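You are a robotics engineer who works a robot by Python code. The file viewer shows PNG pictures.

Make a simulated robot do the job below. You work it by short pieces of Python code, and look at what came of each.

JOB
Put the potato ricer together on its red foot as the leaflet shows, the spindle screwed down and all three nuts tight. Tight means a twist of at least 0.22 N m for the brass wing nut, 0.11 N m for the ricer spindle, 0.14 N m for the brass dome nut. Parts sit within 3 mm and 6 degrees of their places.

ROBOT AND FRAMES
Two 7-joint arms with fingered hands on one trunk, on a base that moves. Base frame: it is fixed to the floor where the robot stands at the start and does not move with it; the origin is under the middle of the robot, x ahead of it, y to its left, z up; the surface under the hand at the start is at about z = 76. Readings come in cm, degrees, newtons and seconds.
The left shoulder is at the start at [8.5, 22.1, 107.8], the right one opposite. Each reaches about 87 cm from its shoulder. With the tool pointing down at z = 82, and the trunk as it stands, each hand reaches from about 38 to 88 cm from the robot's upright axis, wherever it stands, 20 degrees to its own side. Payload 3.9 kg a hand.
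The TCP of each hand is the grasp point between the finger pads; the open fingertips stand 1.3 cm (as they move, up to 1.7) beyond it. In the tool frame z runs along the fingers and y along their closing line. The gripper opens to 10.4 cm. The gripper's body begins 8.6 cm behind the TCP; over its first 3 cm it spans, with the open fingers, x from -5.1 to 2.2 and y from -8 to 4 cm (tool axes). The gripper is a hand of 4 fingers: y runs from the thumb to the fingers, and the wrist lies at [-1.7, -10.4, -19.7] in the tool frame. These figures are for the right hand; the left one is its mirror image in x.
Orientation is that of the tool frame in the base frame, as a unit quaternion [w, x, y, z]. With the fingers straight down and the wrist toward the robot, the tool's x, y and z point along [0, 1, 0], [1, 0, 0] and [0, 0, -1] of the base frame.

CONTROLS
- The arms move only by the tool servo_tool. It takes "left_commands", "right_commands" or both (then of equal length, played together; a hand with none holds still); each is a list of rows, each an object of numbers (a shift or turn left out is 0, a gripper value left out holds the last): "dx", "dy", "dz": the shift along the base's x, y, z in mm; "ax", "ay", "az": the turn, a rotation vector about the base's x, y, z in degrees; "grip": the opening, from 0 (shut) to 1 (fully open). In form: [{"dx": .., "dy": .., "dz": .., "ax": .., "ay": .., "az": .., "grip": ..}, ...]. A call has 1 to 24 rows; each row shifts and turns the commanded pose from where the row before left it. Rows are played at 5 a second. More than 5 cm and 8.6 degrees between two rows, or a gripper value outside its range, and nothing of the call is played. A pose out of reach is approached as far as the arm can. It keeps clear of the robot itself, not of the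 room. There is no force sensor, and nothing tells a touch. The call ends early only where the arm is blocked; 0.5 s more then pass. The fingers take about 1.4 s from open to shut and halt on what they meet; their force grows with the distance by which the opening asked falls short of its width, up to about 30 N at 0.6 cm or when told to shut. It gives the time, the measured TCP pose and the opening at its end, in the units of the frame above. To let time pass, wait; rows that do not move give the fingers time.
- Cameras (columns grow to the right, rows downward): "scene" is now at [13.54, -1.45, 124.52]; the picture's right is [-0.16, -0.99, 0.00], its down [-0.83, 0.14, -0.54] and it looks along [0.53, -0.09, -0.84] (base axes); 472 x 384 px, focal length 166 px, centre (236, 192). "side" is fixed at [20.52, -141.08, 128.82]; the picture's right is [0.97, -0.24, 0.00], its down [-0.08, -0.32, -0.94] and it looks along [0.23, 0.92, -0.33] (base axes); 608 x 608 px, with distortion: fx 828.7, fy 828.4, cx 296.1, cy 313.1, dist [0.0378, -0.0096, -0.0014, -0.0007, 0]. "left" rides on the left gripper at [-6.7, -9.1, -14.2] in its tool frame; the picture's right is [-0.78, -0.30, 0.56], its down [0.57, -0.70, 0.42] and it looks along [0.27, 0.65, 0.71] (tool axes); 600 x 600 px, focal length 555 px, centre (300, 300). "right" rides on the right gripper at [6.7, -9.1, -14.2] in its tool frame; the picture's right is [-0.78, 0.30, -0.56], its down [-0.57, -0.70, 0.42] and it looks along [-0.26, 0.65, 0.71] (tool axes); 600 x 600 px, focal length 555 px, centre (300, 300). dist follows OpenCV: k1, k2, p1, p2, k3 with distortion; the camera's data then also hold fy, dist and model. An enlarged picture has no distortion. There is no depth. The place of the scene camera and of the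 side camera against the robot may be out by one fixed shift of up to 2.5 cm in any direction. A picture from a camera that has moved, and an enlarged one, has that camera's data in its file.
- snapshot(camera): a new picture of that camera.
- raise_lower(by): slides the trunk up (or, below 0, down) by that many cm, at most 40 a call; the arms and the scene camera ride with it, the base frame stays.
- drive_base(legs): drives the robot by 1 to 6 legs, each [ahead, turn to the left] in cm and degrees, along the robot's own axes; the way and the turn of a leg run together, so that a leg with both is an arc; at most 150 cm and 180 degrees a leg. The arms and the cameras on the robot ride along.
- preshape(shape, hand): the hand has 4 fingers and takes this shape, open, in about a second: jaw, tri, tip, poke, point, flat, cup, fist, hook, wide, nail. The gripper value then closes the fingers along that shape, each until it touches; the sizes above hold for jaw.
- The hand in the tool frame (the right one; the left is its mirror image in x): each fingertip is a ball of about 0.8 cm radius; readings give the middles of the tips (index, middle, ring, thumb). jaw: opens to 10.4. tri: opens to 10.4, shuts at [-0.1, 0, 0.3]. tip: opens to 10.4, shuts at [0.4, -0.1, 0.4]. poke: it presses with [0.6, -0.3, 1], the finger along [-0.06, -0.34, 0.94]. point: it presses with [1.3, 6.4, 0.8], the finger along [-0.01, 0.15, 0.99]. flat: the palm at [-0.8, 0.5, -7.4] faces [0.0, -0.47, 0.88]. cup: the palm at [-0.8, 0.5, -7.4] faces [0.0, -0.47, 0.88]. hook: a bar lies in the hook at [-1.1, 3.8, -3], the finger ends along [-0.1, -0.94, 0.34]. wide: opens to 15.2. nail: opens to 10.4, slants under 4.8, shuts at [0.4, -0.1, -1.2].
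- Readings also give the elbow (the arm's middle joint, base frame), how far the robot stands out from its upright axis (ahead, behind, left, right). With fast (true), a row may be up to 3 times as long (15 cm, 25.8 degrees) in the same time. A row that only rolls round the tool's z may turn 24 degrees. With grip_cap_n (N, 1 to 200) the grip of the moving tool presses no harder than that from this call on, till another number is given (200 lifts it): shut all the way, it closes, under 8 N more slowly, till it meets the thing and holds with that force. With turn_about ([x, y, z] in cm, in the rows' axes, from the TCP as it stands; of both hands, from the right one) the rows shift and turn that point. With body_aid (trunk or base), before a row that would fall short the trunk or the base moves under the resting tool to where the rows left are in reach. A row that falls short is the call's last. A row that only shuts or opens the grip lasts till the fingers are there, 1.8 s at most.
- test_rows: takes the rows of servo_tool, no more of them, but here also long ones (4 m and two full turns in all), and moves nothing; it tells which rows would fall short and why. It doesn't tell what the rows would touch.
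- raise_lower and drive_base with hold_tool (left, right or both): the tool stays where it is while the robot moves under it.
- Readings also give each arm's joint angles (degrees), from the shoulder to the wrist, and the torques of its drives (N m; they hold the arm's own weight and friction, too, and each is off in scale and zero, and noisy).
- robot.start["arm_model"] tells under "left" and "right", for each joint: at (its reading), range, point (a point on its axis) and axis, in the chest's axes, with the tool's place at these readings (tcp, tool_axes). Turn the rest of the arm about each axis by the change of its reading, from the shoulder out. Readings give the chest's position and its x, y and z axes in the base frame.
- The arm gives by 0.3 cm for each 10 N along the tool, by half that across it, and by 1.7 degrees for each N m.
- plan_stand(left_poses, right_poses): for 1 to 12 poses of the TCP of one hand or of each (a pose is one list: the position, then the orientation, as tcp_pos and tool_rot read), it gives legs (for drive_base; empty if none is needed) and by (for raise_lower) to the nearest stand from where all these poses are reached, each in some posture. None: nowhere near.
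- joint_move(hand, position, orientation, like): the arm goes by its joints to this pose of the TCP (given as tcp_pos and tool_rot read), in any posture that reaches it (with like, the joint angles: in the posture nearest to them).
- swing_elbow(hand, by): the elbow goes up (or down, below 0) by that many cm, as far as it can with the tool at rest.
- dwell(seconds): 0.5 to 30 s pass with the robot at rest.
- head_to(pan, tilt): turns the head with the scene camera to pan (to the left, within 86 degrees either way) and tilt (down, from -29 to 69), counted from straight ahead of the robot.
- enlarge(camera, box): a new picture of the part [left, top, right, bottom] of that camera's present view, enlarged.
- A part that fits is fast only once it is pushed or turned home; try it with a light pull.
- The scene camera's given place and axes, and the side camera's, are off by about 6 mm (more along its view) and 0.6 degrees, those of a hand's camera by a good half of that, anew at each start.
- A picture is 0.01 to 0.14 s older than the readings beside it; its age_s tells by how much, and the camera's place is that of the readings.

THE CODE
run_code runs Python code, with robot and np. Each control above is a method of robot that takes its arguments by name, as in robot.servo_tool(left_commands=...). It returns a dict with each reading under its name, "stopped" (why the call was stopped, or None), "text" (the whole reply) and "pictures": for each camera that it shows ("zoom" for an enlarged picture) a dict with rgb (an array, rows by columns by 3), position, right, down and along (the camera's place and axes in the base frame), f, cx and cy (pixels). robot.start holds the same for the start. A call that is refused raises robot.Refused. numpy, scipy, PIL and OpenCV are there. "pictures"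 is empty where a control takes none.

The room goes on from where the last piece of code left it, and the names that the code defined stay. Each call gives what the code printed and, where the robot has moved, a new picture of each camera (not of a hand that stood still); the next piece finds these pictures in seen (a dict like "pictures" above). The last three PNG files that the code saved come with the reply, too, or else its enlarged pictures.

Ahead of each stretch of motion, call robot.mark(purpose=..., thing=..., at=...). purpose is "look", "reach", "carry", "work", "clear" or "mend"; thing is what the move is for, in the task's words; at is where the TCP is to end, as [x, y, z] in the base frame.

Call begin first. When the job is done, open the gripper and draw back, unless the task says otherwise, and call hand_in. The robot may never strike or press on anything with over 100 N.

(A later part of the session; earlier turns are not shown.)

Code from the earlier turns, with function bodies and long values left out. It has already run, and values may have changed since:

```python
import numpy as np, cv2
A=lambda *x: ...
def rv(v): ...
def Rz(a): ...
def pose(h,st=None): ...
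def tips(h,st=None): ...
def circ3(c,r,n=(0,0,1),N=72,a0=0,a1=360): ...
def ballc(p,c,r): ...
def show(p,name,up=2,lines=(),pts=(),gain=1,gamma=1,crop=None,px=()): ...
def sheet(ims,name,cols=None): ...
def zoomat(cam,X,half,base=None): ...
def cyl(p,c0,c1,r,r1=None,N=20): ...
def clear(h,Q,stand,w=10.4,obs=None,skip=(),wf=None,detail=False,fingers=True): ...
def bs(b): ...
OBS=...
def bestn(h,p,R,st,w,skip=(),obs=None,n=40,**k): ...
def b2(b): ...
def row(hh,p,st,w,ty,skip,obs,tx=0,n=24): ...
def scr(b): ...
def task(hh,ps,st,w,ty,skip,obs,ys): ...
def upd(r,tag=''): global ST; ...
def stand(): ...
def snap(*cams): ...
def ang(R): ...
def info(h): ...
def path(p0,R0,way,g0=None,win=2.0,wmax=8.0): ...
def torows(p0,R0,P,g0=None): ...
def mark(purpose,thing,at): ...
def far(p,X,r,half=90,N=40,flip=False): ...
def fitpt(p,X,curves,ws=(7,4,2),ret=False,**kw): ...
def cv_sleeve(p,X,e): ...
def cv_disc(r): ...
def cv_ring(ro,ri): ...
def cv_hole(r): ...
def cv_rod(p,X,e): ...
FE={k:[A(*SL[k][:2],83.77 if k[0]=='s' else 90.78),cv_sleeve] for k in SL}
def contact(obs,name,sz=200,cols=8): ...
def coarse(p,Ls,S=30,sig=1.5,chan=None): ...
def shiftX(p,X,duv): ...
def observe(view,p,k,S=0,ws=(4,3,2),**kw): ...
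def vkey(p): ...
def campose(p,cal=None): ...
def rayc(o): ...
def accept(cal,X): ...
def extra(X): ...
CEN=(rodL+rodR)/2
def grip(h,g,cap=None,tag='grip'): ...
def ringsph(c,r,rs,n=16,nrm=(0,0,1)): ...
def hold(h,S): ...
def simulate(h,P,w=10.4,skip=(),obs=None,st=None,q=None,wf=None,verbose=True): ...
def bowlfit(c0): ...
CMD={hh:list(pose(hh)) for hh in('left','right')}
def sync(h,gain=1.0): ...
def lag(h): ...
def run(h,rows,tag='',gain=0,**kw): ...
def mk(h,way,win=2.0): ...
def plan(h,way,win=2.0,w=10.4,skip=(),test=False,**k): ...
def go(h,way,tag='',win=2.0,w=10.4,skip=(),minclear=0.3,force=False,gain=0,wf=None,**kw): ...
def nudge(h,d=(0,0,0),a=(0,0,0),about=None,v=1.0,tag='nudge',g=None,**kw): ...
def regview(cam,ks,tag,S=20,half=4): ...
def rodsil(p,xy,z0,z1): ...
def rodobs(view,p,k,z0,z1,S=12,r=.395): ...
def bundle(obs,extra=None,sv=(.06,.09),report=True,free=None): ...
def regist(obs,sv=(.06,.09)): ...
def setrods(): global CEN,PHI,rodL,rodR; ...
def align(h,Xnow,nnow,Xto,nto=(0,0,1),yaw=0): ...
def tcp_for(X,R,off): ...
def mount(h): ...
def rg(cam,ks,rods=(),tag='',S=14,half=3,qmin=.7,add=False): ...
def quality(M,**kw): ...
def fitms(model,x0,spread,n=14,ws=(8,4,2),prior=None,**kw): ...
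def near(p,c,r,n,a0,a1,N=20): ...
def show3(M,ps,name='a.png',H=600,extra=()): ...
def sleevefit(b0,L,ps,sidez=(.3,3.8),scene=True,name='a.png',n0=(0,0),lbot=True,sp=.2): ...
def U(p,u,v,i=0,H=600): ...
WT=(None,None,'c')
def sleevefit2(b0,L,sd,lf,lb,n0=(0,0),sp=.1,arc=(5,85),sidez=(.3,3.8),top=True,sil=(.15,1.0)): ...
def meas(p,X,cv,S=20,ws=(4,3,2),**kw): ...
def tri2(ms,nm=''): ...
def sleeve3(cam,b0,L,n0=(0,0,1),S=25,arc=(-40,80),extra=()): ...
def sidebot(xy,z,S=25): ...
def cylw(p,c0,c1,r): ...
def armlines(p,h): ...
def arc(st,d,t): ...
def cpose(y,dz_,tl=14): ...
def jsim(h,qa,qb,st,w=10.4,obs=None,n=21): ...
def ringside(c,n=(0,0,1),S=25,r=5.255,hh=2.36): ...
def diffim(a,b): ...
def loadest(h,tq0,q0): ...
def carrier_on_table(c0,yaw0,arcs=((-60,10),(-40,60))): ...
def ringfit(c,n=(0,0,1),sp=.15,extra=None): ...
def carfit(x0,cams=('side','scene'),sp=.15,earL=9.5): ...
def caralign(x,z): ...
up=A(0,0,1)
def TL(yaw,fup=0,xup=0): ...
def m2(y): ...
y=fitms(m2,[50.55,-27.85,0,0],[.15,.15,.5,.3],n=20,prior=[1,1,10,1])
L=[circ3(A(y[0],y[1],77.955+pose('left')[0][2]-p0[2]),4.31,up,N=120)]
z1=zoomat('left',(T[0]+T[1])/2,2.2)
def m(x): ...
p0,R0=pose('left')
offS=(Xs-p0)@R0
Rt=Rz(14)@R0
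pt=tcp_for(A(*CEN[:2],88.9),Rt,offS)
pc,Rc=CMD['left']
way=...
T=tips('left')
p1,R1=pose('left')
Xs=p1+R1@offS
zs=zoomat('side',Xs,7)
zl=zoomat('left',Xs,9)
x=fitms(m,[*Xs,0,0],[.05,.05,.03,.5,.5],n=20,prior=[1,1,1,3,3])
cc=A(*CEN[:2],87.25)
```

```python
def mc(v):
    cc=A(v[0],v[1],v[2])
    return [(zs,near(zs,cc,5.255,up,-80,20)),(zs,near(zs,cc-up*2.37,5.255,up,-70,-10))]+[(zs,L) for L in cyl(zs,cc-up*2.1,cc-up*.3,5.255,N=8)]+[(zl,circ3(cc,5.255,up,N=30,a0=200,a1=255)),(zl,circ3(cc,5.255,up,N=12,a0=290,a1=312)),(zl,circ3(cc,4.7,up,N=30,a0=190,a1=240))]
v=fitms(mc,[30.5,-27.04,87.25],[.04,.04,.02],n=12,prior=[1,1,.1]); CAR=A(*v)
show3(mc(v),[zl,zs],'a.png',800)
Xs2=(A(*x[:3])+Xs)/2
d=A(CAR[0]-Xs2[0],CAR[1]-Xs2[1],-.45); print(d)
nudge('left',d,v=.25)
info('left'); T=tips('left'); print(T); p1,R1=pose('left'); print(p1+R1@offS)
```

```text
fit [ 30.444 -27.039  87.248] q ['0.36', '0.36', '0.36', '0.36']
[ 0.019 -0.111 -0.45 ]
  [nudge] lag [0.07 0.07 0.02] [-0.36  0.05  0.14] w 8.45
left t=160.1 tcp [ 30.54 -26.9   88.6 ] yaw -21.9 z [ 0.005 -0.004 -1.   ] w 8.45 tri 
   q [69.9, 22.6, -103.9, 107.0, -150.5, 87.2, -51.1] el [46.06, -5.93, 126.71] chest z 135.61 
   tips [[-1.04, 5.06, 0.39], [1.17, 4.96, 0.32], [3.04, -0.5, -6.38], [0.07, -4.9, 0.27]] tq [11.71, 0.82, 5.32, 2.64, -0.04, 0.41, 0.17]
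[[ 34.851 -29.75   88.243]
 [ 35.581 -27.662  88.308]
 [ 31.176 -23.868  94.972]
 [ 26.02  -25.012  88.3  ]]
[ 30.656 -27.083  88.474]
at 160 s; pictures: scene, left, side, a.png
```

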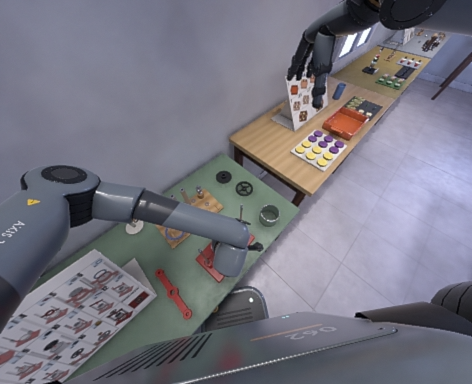

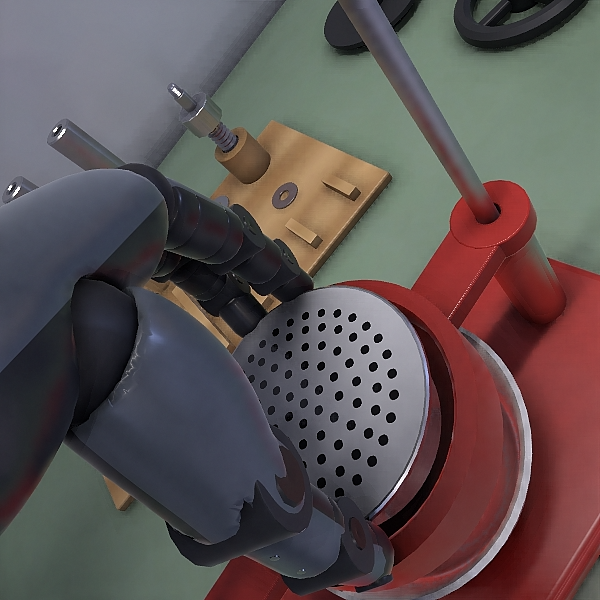

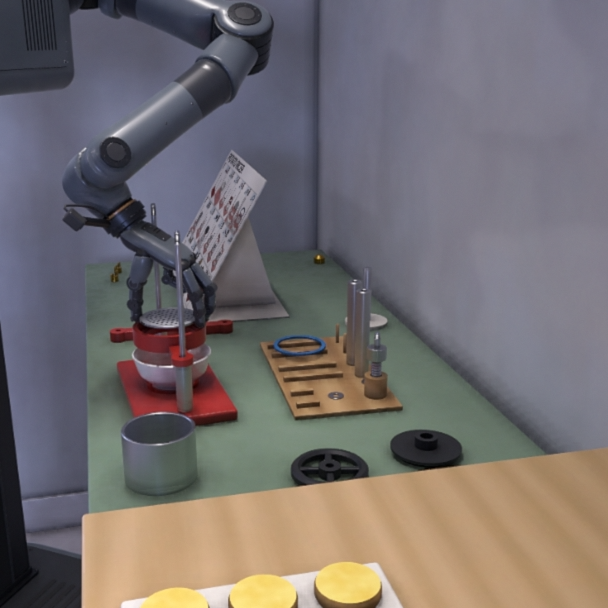

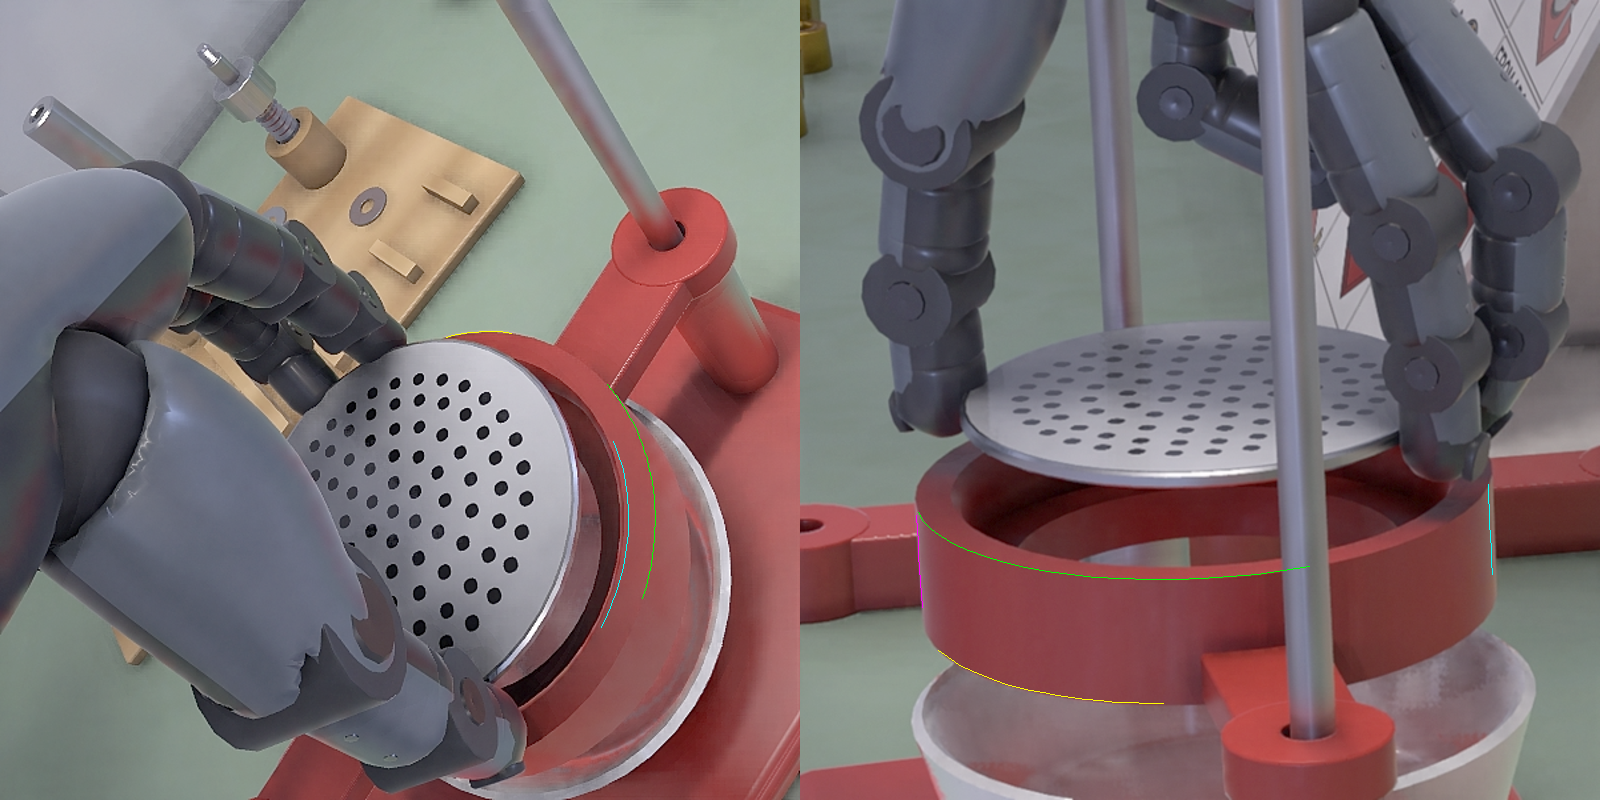

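```python
CAR=A(30.5,-27.04,87.25)
nudge('left',(-.12,.03,-.2),v=.25)
info('left'); T=tips('left'); print(T); p1,R1=pose('left'); Xs=p1+R1@offS; print(Xs)
snap('left','side')
zs=zoomat('side',Xs,7); zl=zoomat('left',Xs,9)
show3([],[zl,zs],'a.png',800,extra=[circ3(CAR,5.28,up,N=100),circ3(A(*CAR[:2],Xs[2]),4.33,up,N=100)])
```

```text
[nudge] lag [-0.18  0.1   0.07] [-0.39 -0.11  0.14] w 8.49
left t=160.5 tcp [ 30.17 -26.84  88.45] yaw -21.9 z [ 0.008 -0.004 -1.   ] w 8.49 tri 
   q [69.7, 22.2, -104.0, 106.9, -150.7, 87.4, -50.8] el [45.89, -6.11, 126.94] chest z 135.62 
   tips [[-1.04, 5.06, 0.39], [1.17, 4.96, 0.32], [3.05, -0.47, -6.5], [0.07, -4.9, 0.27]] tq [11.59, 0.65, 4.96, 3.07, 0.18, 0.39, 0.17]
[[ 34.482 -29.691  88.106]
 [ 35.211 -27.602  88.173]
 [ 30.819 -23.806  94.942]
 [ 25.651 -24.952  88.136]]
[ 30.287 -27.023  88.324]
at 161 s; pictures: scene, side, a.png
```

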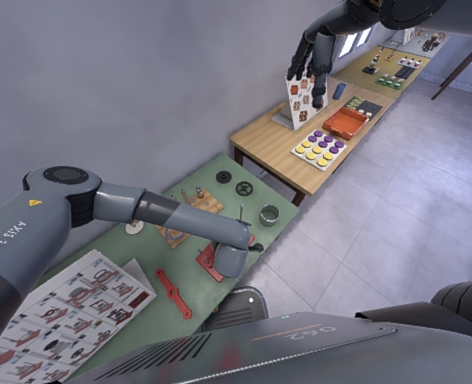

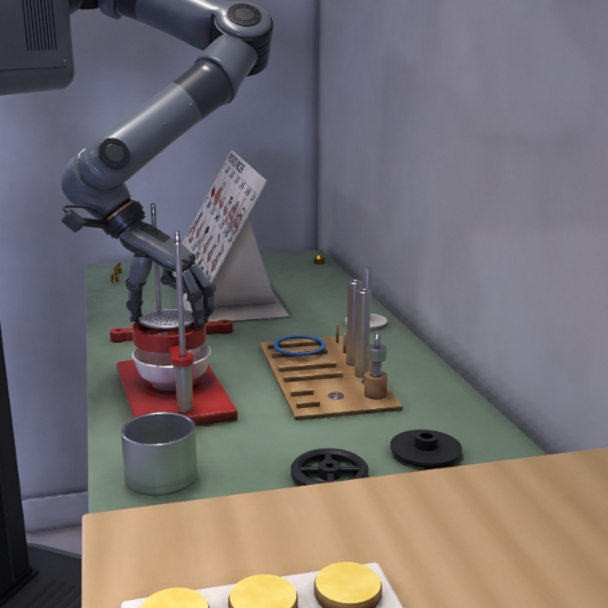

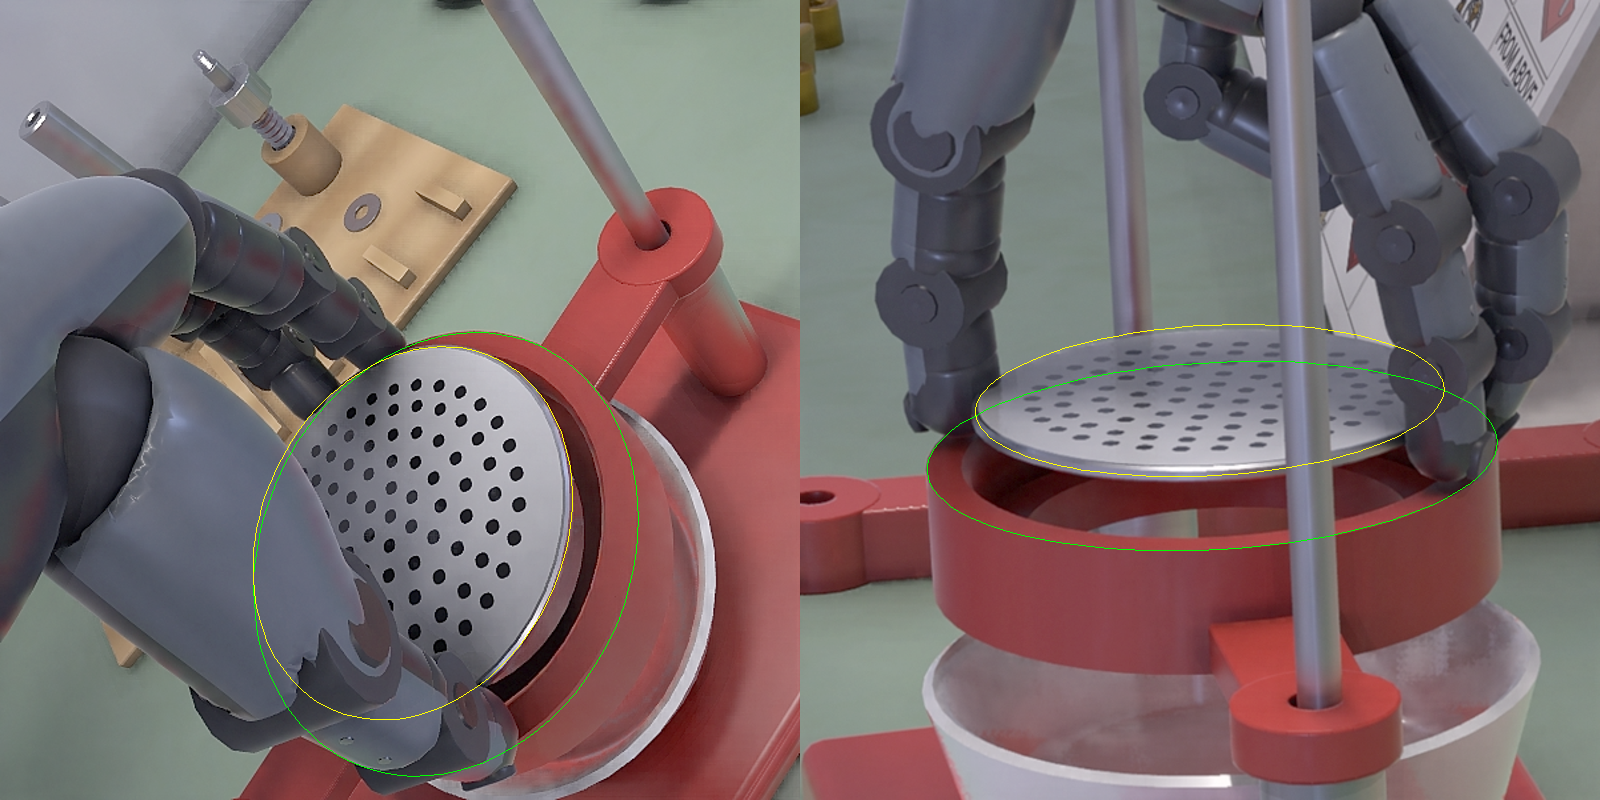

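```python
mark('clear','sieve disc',[30.4,-26.9,92])
grip('left',.97)
hold('left',None)
snap('left','side')
zs=zoomat('side',CAR,7); zl=zoomat('left',CAR,9)
show3([],[zl,zs],'a.png',800,extra=[circ3(A(*CAR[:2],86.18),4.33,up,N=100)])
```

```text
[grip] lag [-0.22  0.11  0.06] [-0.36  0.05  0.14] w 9.51
at 166 s; pictures: scene, left, side, a.png
```

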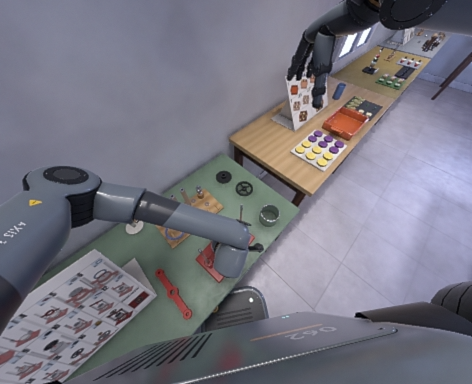

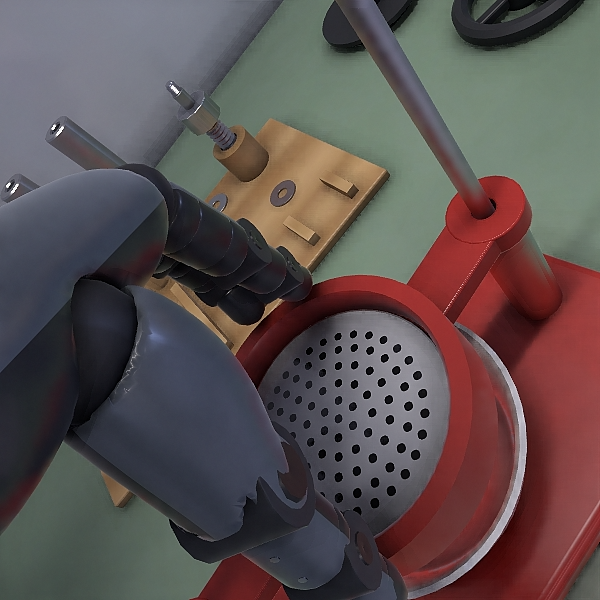

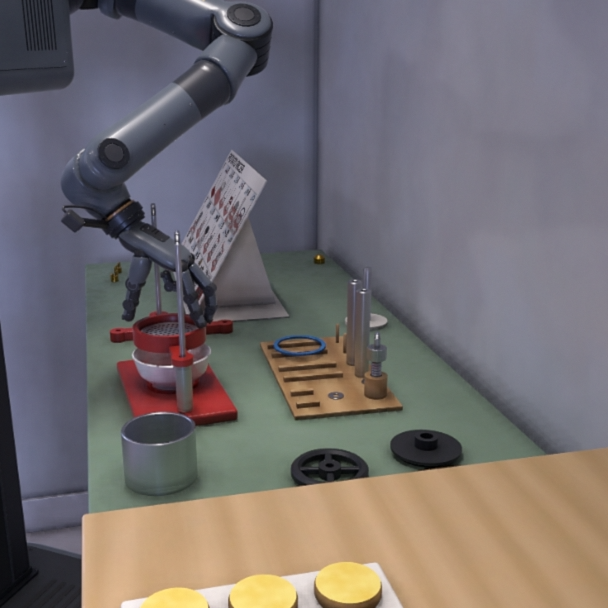

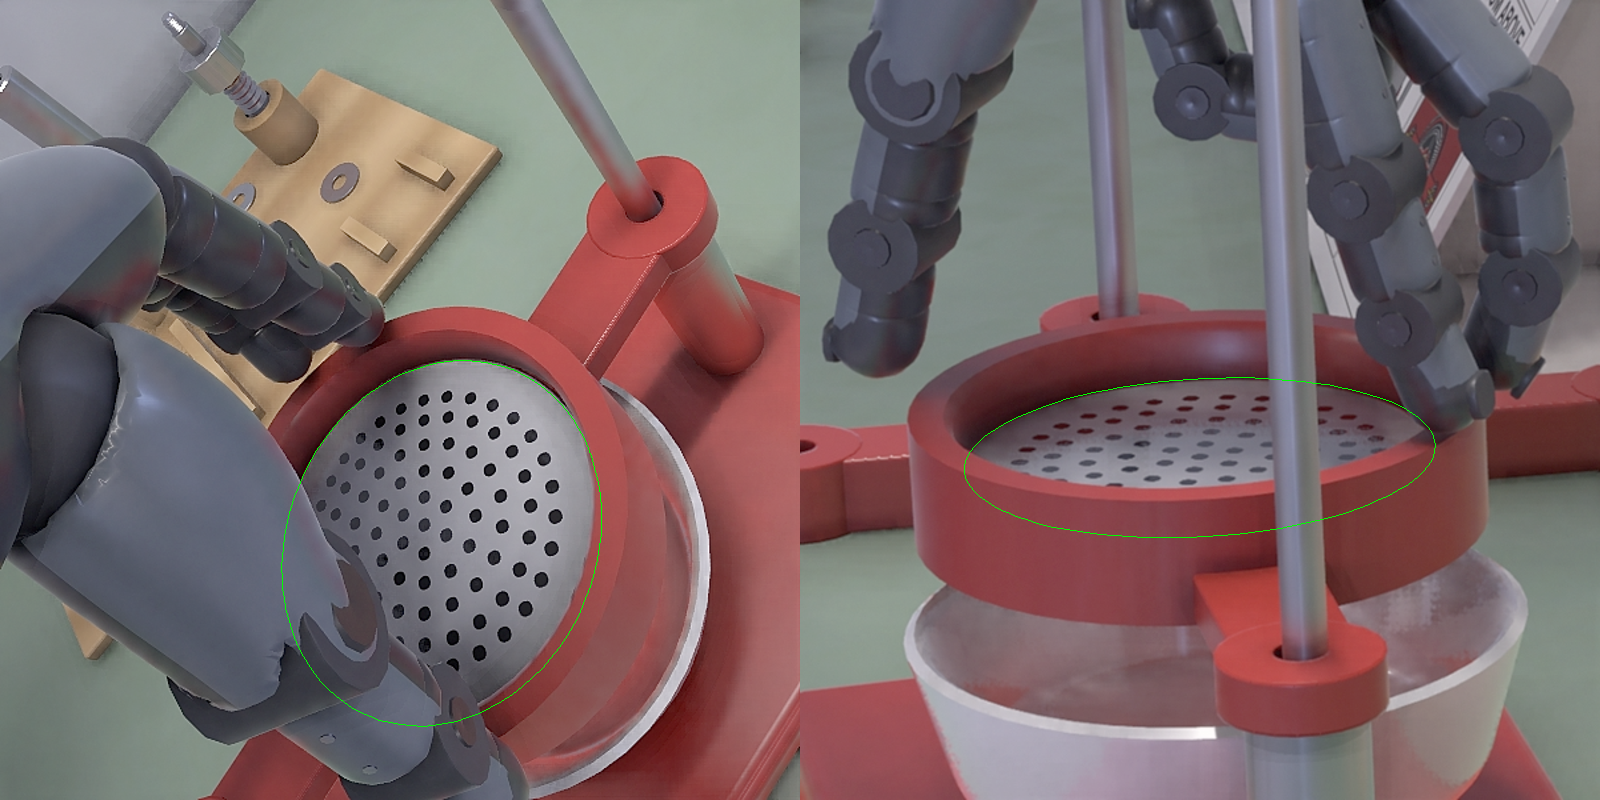

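```python
LAGS=[A(0,.13,0),A(-.12,.12,-.08),A(-.13,.09,-.1),A(.07,.07,.02),A(-.18,.1,.07),A(-.22,.11,.06),A(-.12,.11,-.09),A(.01,.05,-.04),A(-.11,-.02,.07),A(.01,.07,.07)]
ml=np.mean(LAGS,0); print(ml); CMD['left'][0]=CMD['left'][0]+ml
for k in('sieve',): OBS.pop(k,None)
pc,Rc=CMD['left']; Ce=A(52.943,-16.017,77.8)
for yaw in(-55,-62,-70,-80):
    Rg=TL(yaw,.2,.3); pg=A(Ce[0],Ce[1],78.0)
    way=[dict(p=pc+A(.5,0,2.5),v=1.5),dict(p=A(41,-25,92),R=TL(-30),v=3),dict(p=pg+A(-1,0,7),R=Rg,v=3),dict(p=pg+A(0,0,1.5),v=2),dict(p=pg,v=.5)]
    print(yaw); rows,out=plan('left',way,w=10.2,skip=('carrier','seal','board'),wf=WT)
    print('   ',[(k,round(float(clear('left',out[0][-1:],stand(),9.0,{k:OBS[k]},(),WT)[0][0]),2)) for k in('rS1','rS2','rA','l1','peg1','peg2','leaflet','plunger')])
```

```text
[-0.079  0.083 -0.002]
-55
sim: rows 19 min clear 0.8 table at row 19.0 end clear 0.8 table min margin 0 max err 0.01 q end [  41.   58.  -85.   88. -164.   24. -111.] 
    [('rS1', 1.05), ('rS2', 0.39), ('rA', 1.99), ('l1', 3.09), ('peg1', 2.52), ('peg2', 2.05), ('leaflet', 3.23), ('plunger', 14.57)]
-62
sim: rows 19 min clear 0.8 table at row 19.0 end clear 0.8 table min margin 0 max err 0.01 q end [  48.   58.  -93.   87. -164.   17. -111.] 
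    [('rS1', 1.41), ('rS2', 0.86), ('rA', 1.75), ('l1', 3.07), ('peg1', 2.95), ('peg2', 1.84), ('leaflet', 4.09), ('plunger', 14.28)]
-70
sim: rows 19 min clear 0.8 table at row 19.0 end clear 0.8 table min margin 0 max err 0.01 q end [  54.   57. -101.   85. -164.   10. -112.] 
    [('rS1', 1.74), ('rS2', 1.32), ('rA', 1.56), ('l1', 3.24), ('peg1', 3.32), ('peg2', 1.79), ('leaflet', 4.52), ('plunger', 13.7)]
-80
sim: rows 20 min clear 0.8 table at row 20.0 end clear 0.8 table min margin 0 max err 0.01 q end [  59.   54. -109.   81. -164.    1. -114.] 
    [('rS1', 2.02), ('rS2', 1.78), ('rA', 1.47), ('l1', 3.67), ('peg1', 3.55), ('peg2', 2.02), ('leaflet', 4.71), ('plunger', 12.96)]
at 166 s; pictures: none, as the robot has not moved
```

```python
yaw=-65; Rg=TL(yaw,.2,.3); pg=A(Ce[0],Ce[1],78.0)
mark('reach','blue seal',list(pg))
way=[dict(p=pc+A(.5,0,2.5),v=1.5,g=1.0),dict(p=A(41,-25,92),R=TL(-30),v=3),dict(p=pg+A(-1,0,7),R=Rg,v=3),dict(p=pg+A(0,0,1.5),v=1.8)]
go('left',way,w=10.2,skip=('carrier','seal','board'),wf=WT)
info('left'); T=tips('left'); print(T,np.linalg.norm((T-Ce)[:,:2],axis=1))
snap('scene','left','side')
zl=zoomat('left',Ce,8); zs=zoomat('side',Ce+A(0,0,1),6)
show3([(q,ballc(q,t,.78)) for q in(zl,zs) for t in T[[0,1,3]]],[zl,zs],'a.png',800,extra=[circ3(FE['seal'][0],4.39,up,N=100)])
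```

```text
sim: rows 16 min clear 1.0 rodL at row 4.5 end clear 1.6 rA min margin 0 max err 0.01 q end [  53.   59.  -99.   89. -164.   16. -109.] 
  [] lag [-0.02 -0.02 -0.02] [ 0.04 -0.12  0.07] w 10.34
left t=169.3 tcp [ 52.92 -16.04  79.48] yaw -64.9 z [ 0.008 -0.    -1.   ] w 10.34 tri 
   q [50.3, 59.8, -95.3, 88.3, -159.2, 15.0, -115.8] el [49.01, 14.22, 127.08] chest z 135.61 
   tips [[-1.07, 5.73, 0.27], [1.14, 6.02, 0.37], [2.99, -0.65, -5.41], [0.02, -6.04, 0.03]] tq [11.79, 6.55, 4.84, 1.67, 0.22, -0.34, 0.19]
[[ 54.381 -21.684  79.223]
 [ 56.506 -21.01   79.141]
 [ 55.308 -14.183  84.909]
 [ 50.379 -10.561  79.428]] [5.846 6.134 2.993 6.029]
at 169 s; pictures: scene, left, side, a.png
```

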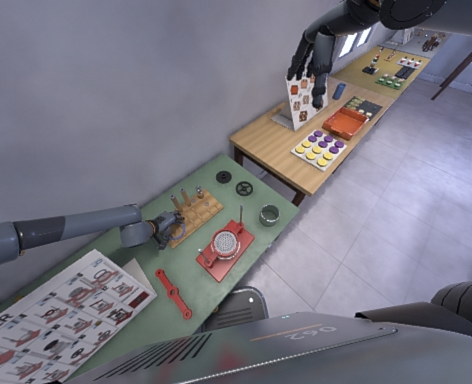

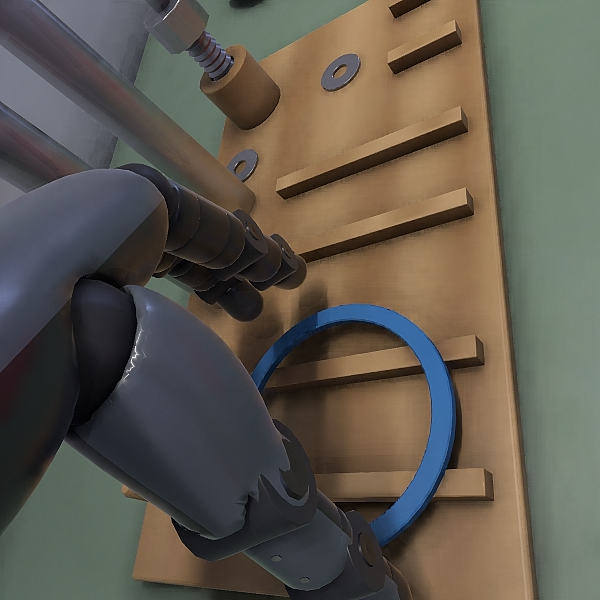

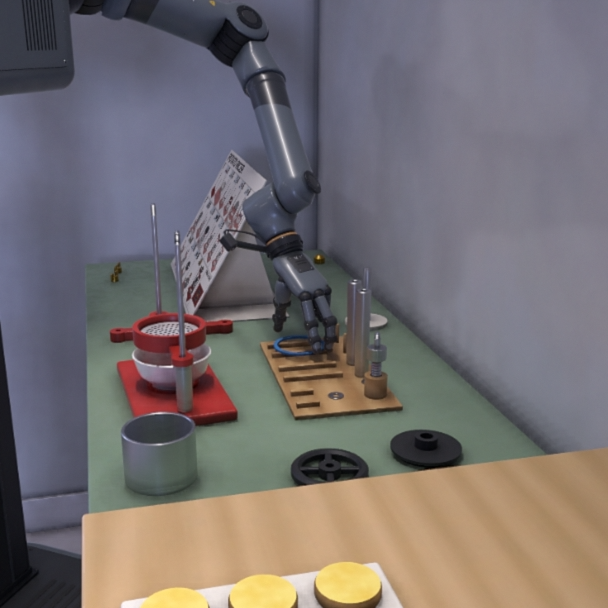

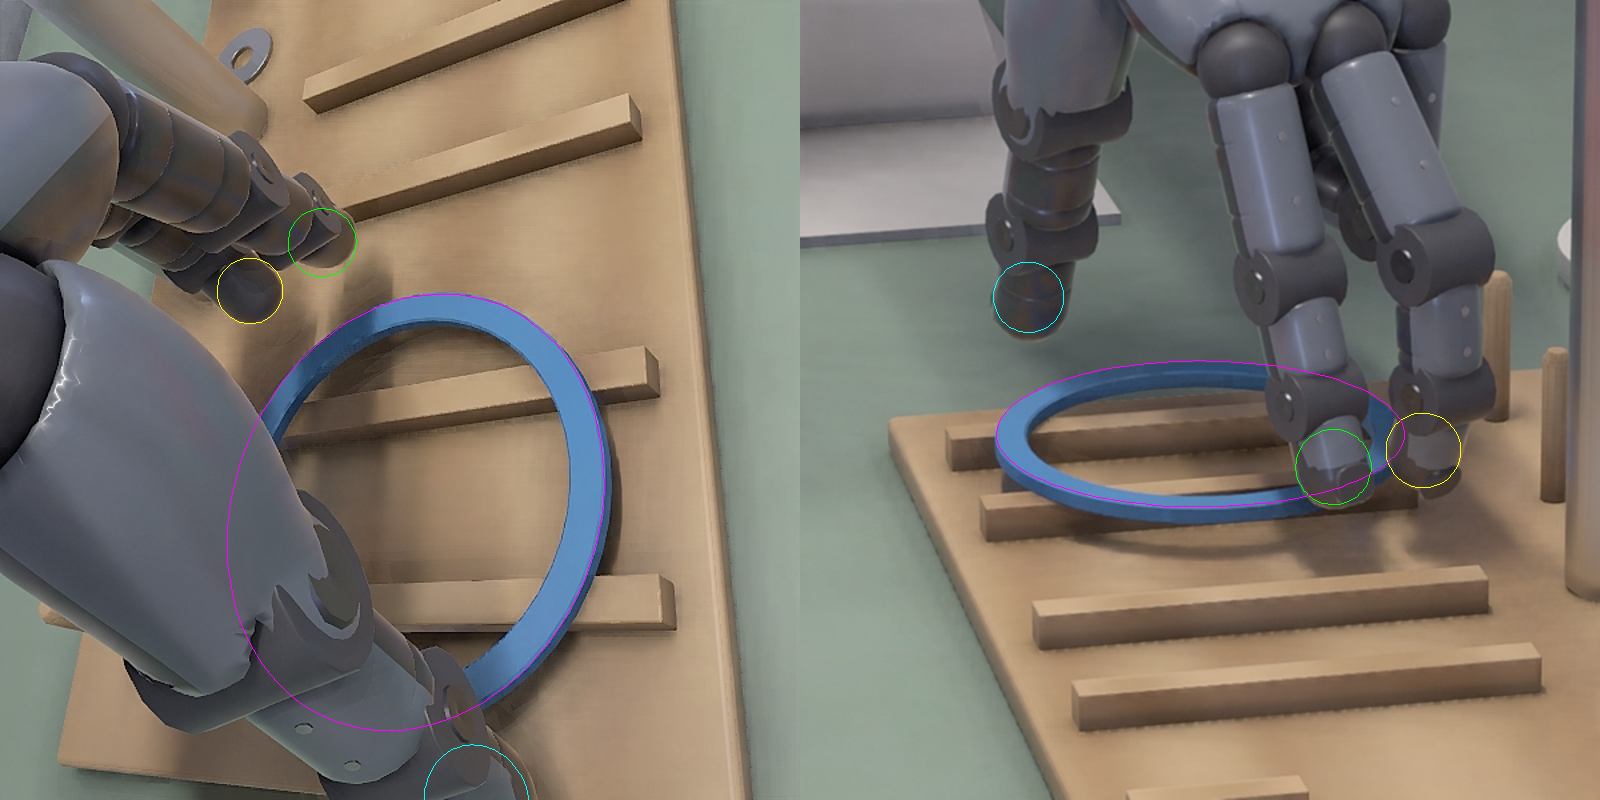

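```python
def wait(h,n=3,**kw): return run(h,[dict(dx=0)]*n,'wait',**kw)
def close(h,cap,n=3,g=0): return run(h,[dict(grip=g)]+[dict(dx=0)]*n,'close',grip_cap_n=cap)
pg=A(Ce[0],Ce[1],78.06)+Rg[:,0]*A(1,1,0)*.08
go('left',[dict(p=pg+A(0,0,.3),v=.6),dict(p=pg,v=.3)],w=10.2,skip=('seal','board'),wf=WT,win=0)
close('left',7)
info('left'); T=tips('left'); print(T,np.linalg.norm((T-Ce)[:,:2],axis=1))
snap('left','side')
z1=zoomat('left',(T[0]+T[1])/2,2.2); zs=zoomat('side',Ce+A(0,0,1),6)
sheet([show(z1,None,800/600,gamma=.5),show(zs,None,800/608,[circ3(FE['seal'][0],4.39,up,N=100)],gamma=.5)],'a.png')
```

```text
sim: rows 3 min clear 0.8 table at row 3.0 end clear 0.8 table min margin 4 max err 0.00 q end [  49.   58.  -95.   86. -160.   14. -115.] 
  [] lag [-0.02  0.16  0.06] [ 0.04 -0.12  0.07] w 10.34
  [close] lag [0.   0.14 0.07] [ 0.04 -0.12  0.07] w 8.24
left t=172.2 tcp [ 53.02 -15.84  78.13] yaw -64.9 z [ 0.008 -0.    -1.   ] w 8.24 tri 
   q [46.2, 58.3, -91.6, 84.8, -156.5, 13.6, -121.6] el [47.96, 14.49, 125.44] chest z 135.66 
   tips [[-1.09, 4.89, 0.39], [1.11, 4.88, 0.39], [3.07, -0.65, -6.13], [-0.05, -4.89, 0.38]] tq [11.94, 6.42, 4.69, 1.65, 0.37, -0.48, 0.15]
[[ 54.108 -20.731  77.75 ]
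 [ 56.096 -19.79   77.766]
 [ 55.475 -13.949  84.28 ]
 [ 50.906 -11.432  77.732]] [4.856 4.917 3.269 5.017]
at 172 s; pictures: scene, left, side, a.png
```

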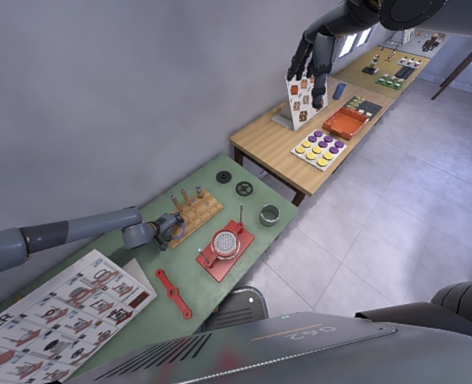

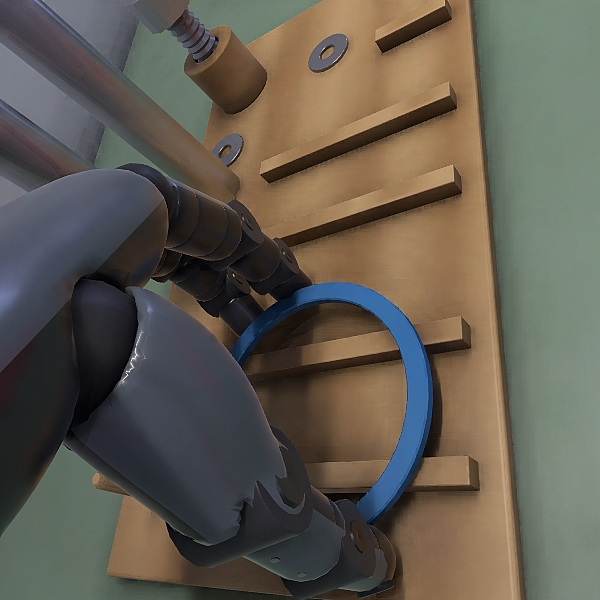

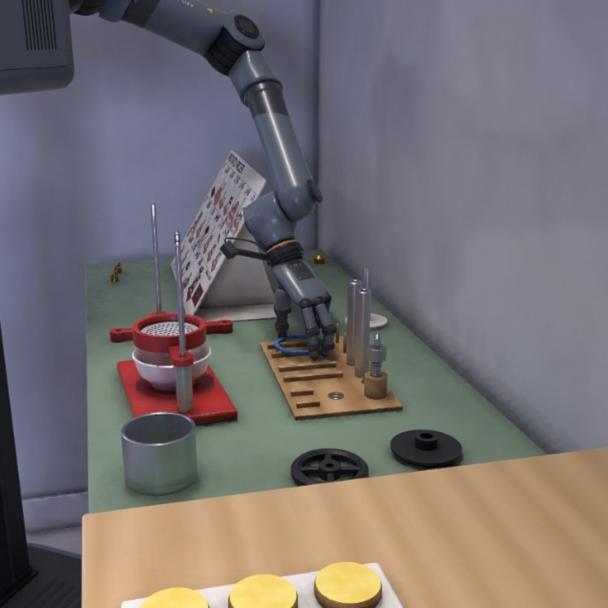

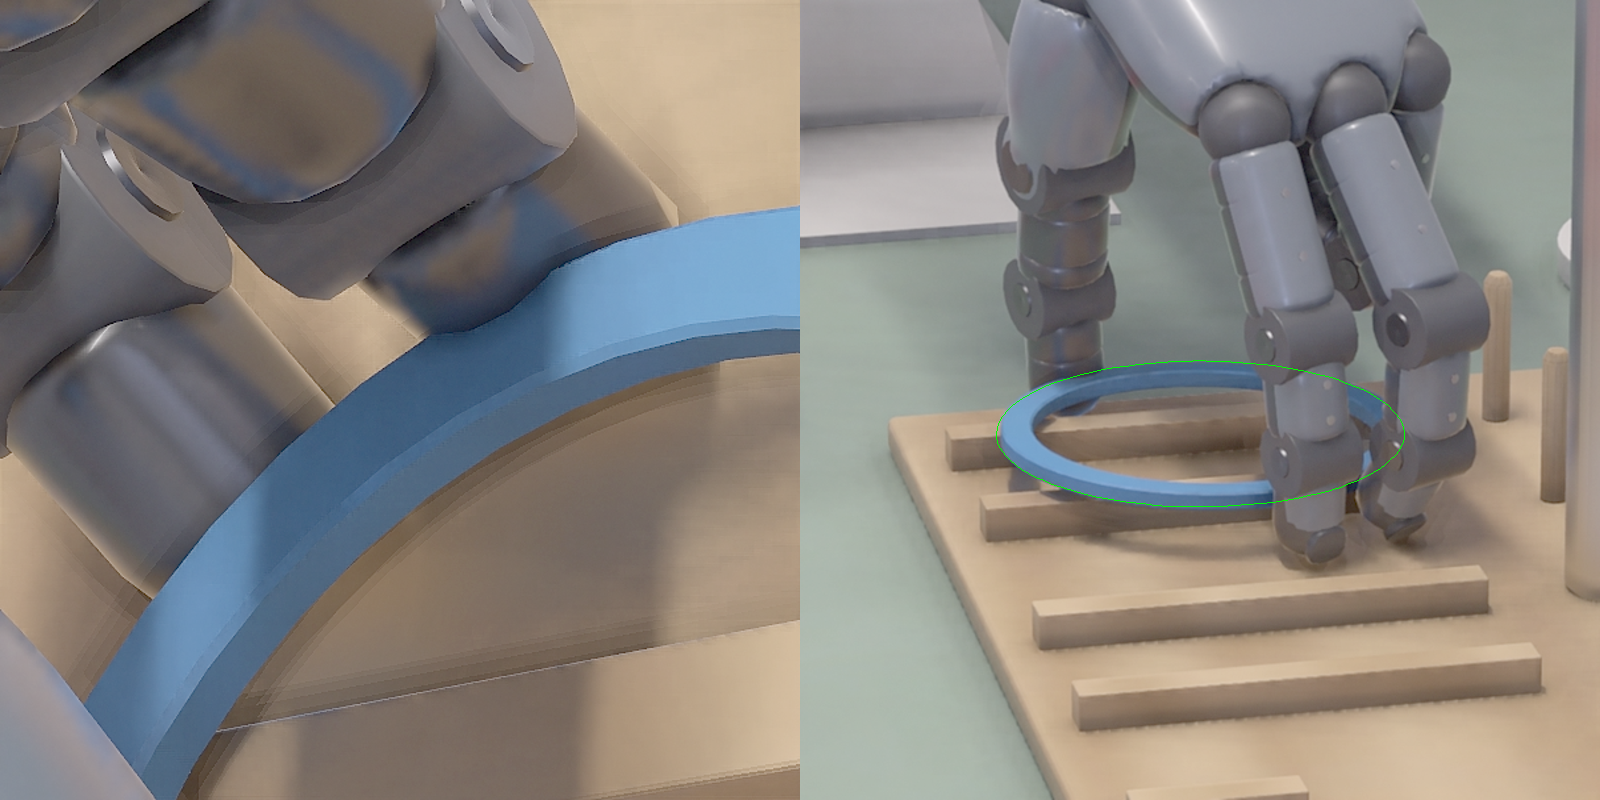

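```python
mark('carry','blue seal',[30.5,-27,88.5])
OBS.pop('seal',None)
nudge('left',(0,0,1.6),v=.8)
info('left'); T=tips('left')
snap('left','side')
zl=zoomat('left',Ce+A(0,0,1.6),8); zs=zoomat('side',Ce+A(0,0,1.6),6)
def ms(x,a=(-260,-75),b=(100,250)):
    nn=rv(A(x[3],x[4],0))@up; cc=A(*x[:3])
    return [(zs,circ3(cc,4.39,nn,N=40,a0=60,a1=200)),(zs,circ3(cc,3.785,nn,N=40,a0=170,a1=280)),(zs,circ3(cc-nn*.38,4.39,nn,N=40,a0=180,a1=275)),(zl,circ3(cc,3.785,nn,N=40,a0=b[0],a1=b[1])),(zl,circ3(cc,4.39,nn,N=40,a0=b[1]-40,a1=b[1]+50))]
x=fitms(ms,[53.0,-15.92,79.75,-1.5,-.7],[.08,.1,.08,1,1],n=30,prior=[1,1,1,5,5])
show3(ms(x),[zl,zs],'a.png',800)
```

```text
[nudge] lag [ 0.08  0.06 -0.02] [ 0.04 -0.12  0.07] w 8.27
left t=173.2 tcp [ 53.1  -15.92  79.64] yaw -64.9 z [ 0.008 -0.    -1.   ] w 8.27 tri 
   q [46.1, 60.8, -90.1, 87.7, -152.3, 14.6, -126.1] el [47.88, 15.52, 126.11] chest z 135.55 
   tips [[-1.09, 4.89, 0.39], [1.11, 4.88, 0.39], [3.01, -0.62, -6.39], [-0.05, -4.89, 0.38]] tq [12.49, 6.03, 4.7, 1.29, 0.43, -0.61, 0.19]
  fit [ 52.975 -16.124  79.728  -1.426   0.707] q ['0.58', '0.58', '0.58', '0.58']
at 173 s; pictures: scene, left, side, a.png
```

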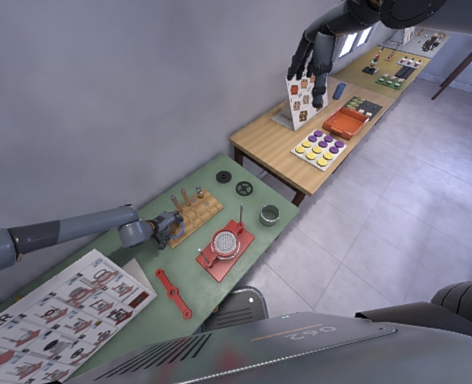

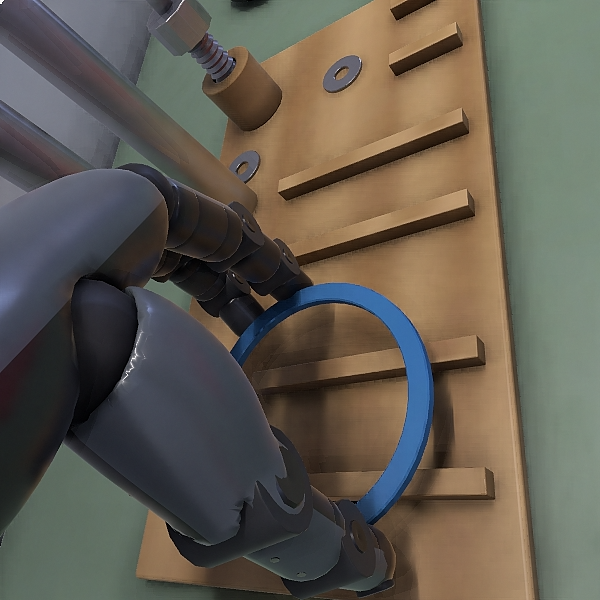

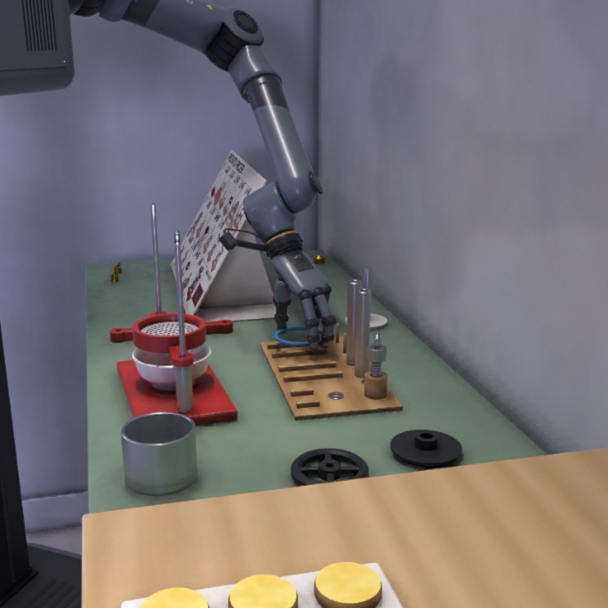

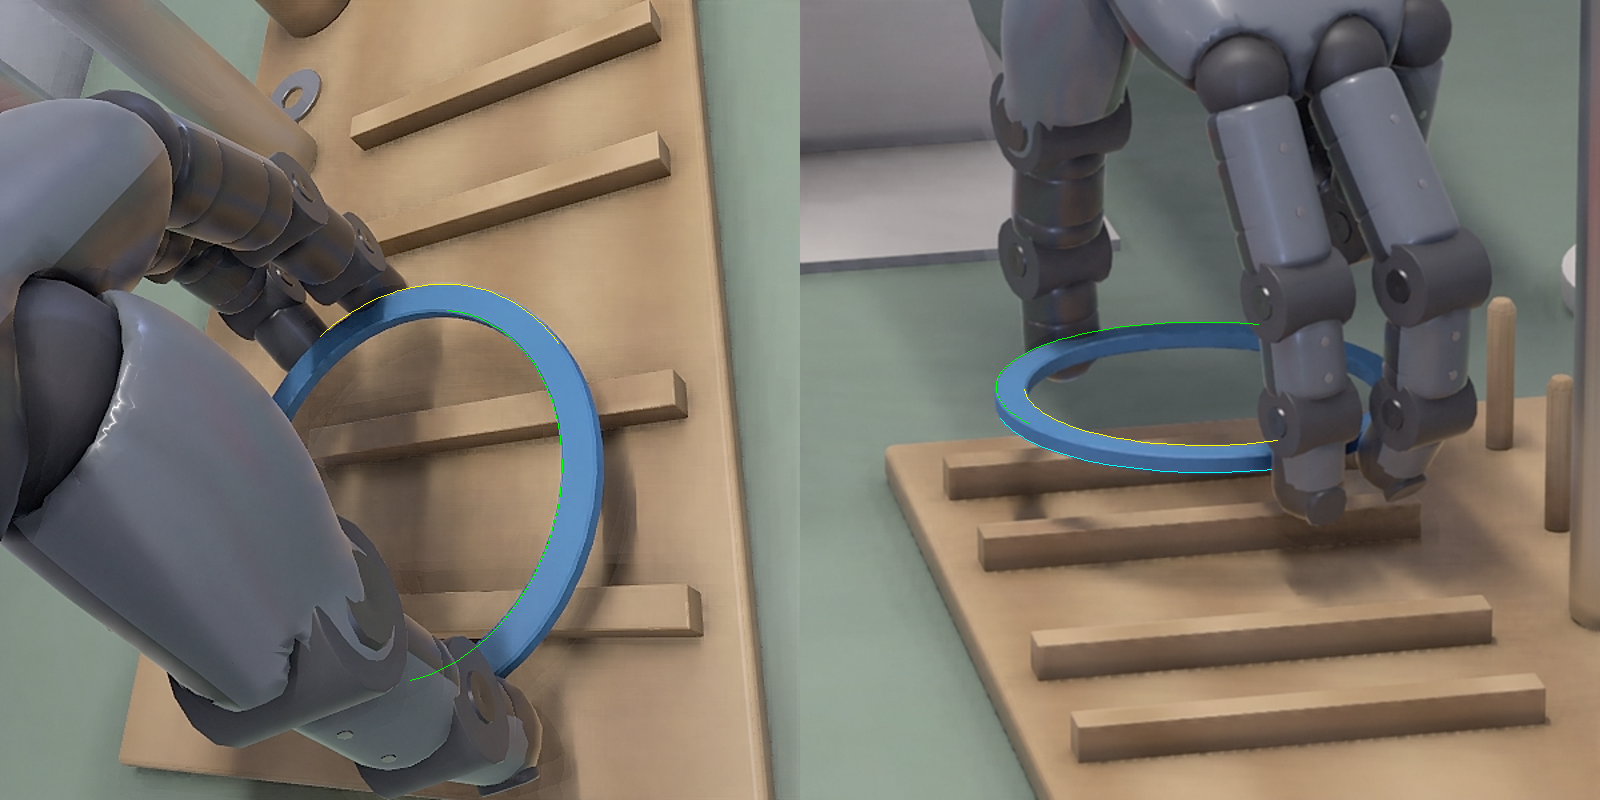

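```python
pc,Rc=CMD['left']; Xs=A(*x[:3]); offS=(Xs-pc)@Rc
hold('left',ringsph(Xs-A(0,0,.19),4.15,.25,24))
Rt=Rz(43)@Rc; pt=tcp_for(A(*CAR[:2],88.95),Rt,offS); print(pt)
way=[dict(p=pc+A(-2,-1,5),v=2.5),dict(p=A(42,-25.5,91.3),R=Rz(33)@Rc,v=3),dict(p=pt+A(1.5,0,1.8),R=Rt,v=2.5),dict(p=pt,v=.9)]
go('left',way,w=8.4,wf=WT,win=2,gain=0,minclear=.2)
info('left'); T=tips('left'); print(T)
snap('scene','left','side')
Xs=CMD['left'][0]+CMD['left'][1]@offS
zs=zoomat('side',Xs,7); zl=zoomat('left',Xs,9)
def ms(x):
    nn=rv(A(x[3],x[4],0))@up; cc=A(*x[:3])
    return [(zs,circ3(cc,4.39,nn,N=40,a0=60,a1=200)),(zs,circ3(cc,3.785,nn,N=40,a0=170,a1=275)),(zs,circ3(cc-nn*.38,4.39,nn,N=40,a0=180,a1=275)),(zl,circ3(cc,3.785,nn,N=40,a0=180,a1=300)),(zl,circ3(cc,4.39,nn,N=40,a0=250,a1=340))]
x=fitms(ms,[*Xs,-.5,-.5],[.06,.08,.05,.7,.7],n=30,prior=[1,1,1,5,5])
show3(ms(x),[zl,zs],'a.png',800,extra=[circ3(CAR,5.28,up,N=100)])
```

```text
[ 30.434 -26.909  88.882]
sim: rows 16 min clear 0.4 carrier at row 16.0 end clear 0.4 carrier min margin 0 max err 0.01 q end [  52.   28.  -89.  110. -164.   94.  -67.]  held: carrier 1.3@16.0, rS1 1.9@0.5, rS2 1.9@0.5
  [] lag [ 0.05 -0.08  0.12] [-0.08  0.11  0.24] w 8.27
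left t=176.8 tcp [ 30.48 -26.99  89.  ] yaw -21.8 z [ 0.003  0.002 -1.   ] w 8.27 tri 
   q [53.4, 28.0, -90.2, 109.9, -162.8, 93.2, -66.1] el [45.26, 0.2, 120.71] chest z 135.59 
   tips [[-1.09, 4.89, 0.39], [1.11, 4.88, 0.39], [3.01, -0.62, -6.39], [-0.05, -4.89, 0.38]] tq [10.84, 0.48, 5.26, 4.18, 0.08, 0.18, 0.11]
[[ 34.619 -29.814  88.617]
 [ 35.425 -27.768  88.625]
 [ 30.999 -23.979  95.399]
 [ 25.921 -25.223  88.609]]
  fit [ 30.517 -27.087  88.981  -1.901  -0.36 ] q ['0.58', '0.58', '0.58', '0.58']
at 177 s; pictures: scene, left, side, a.png
```

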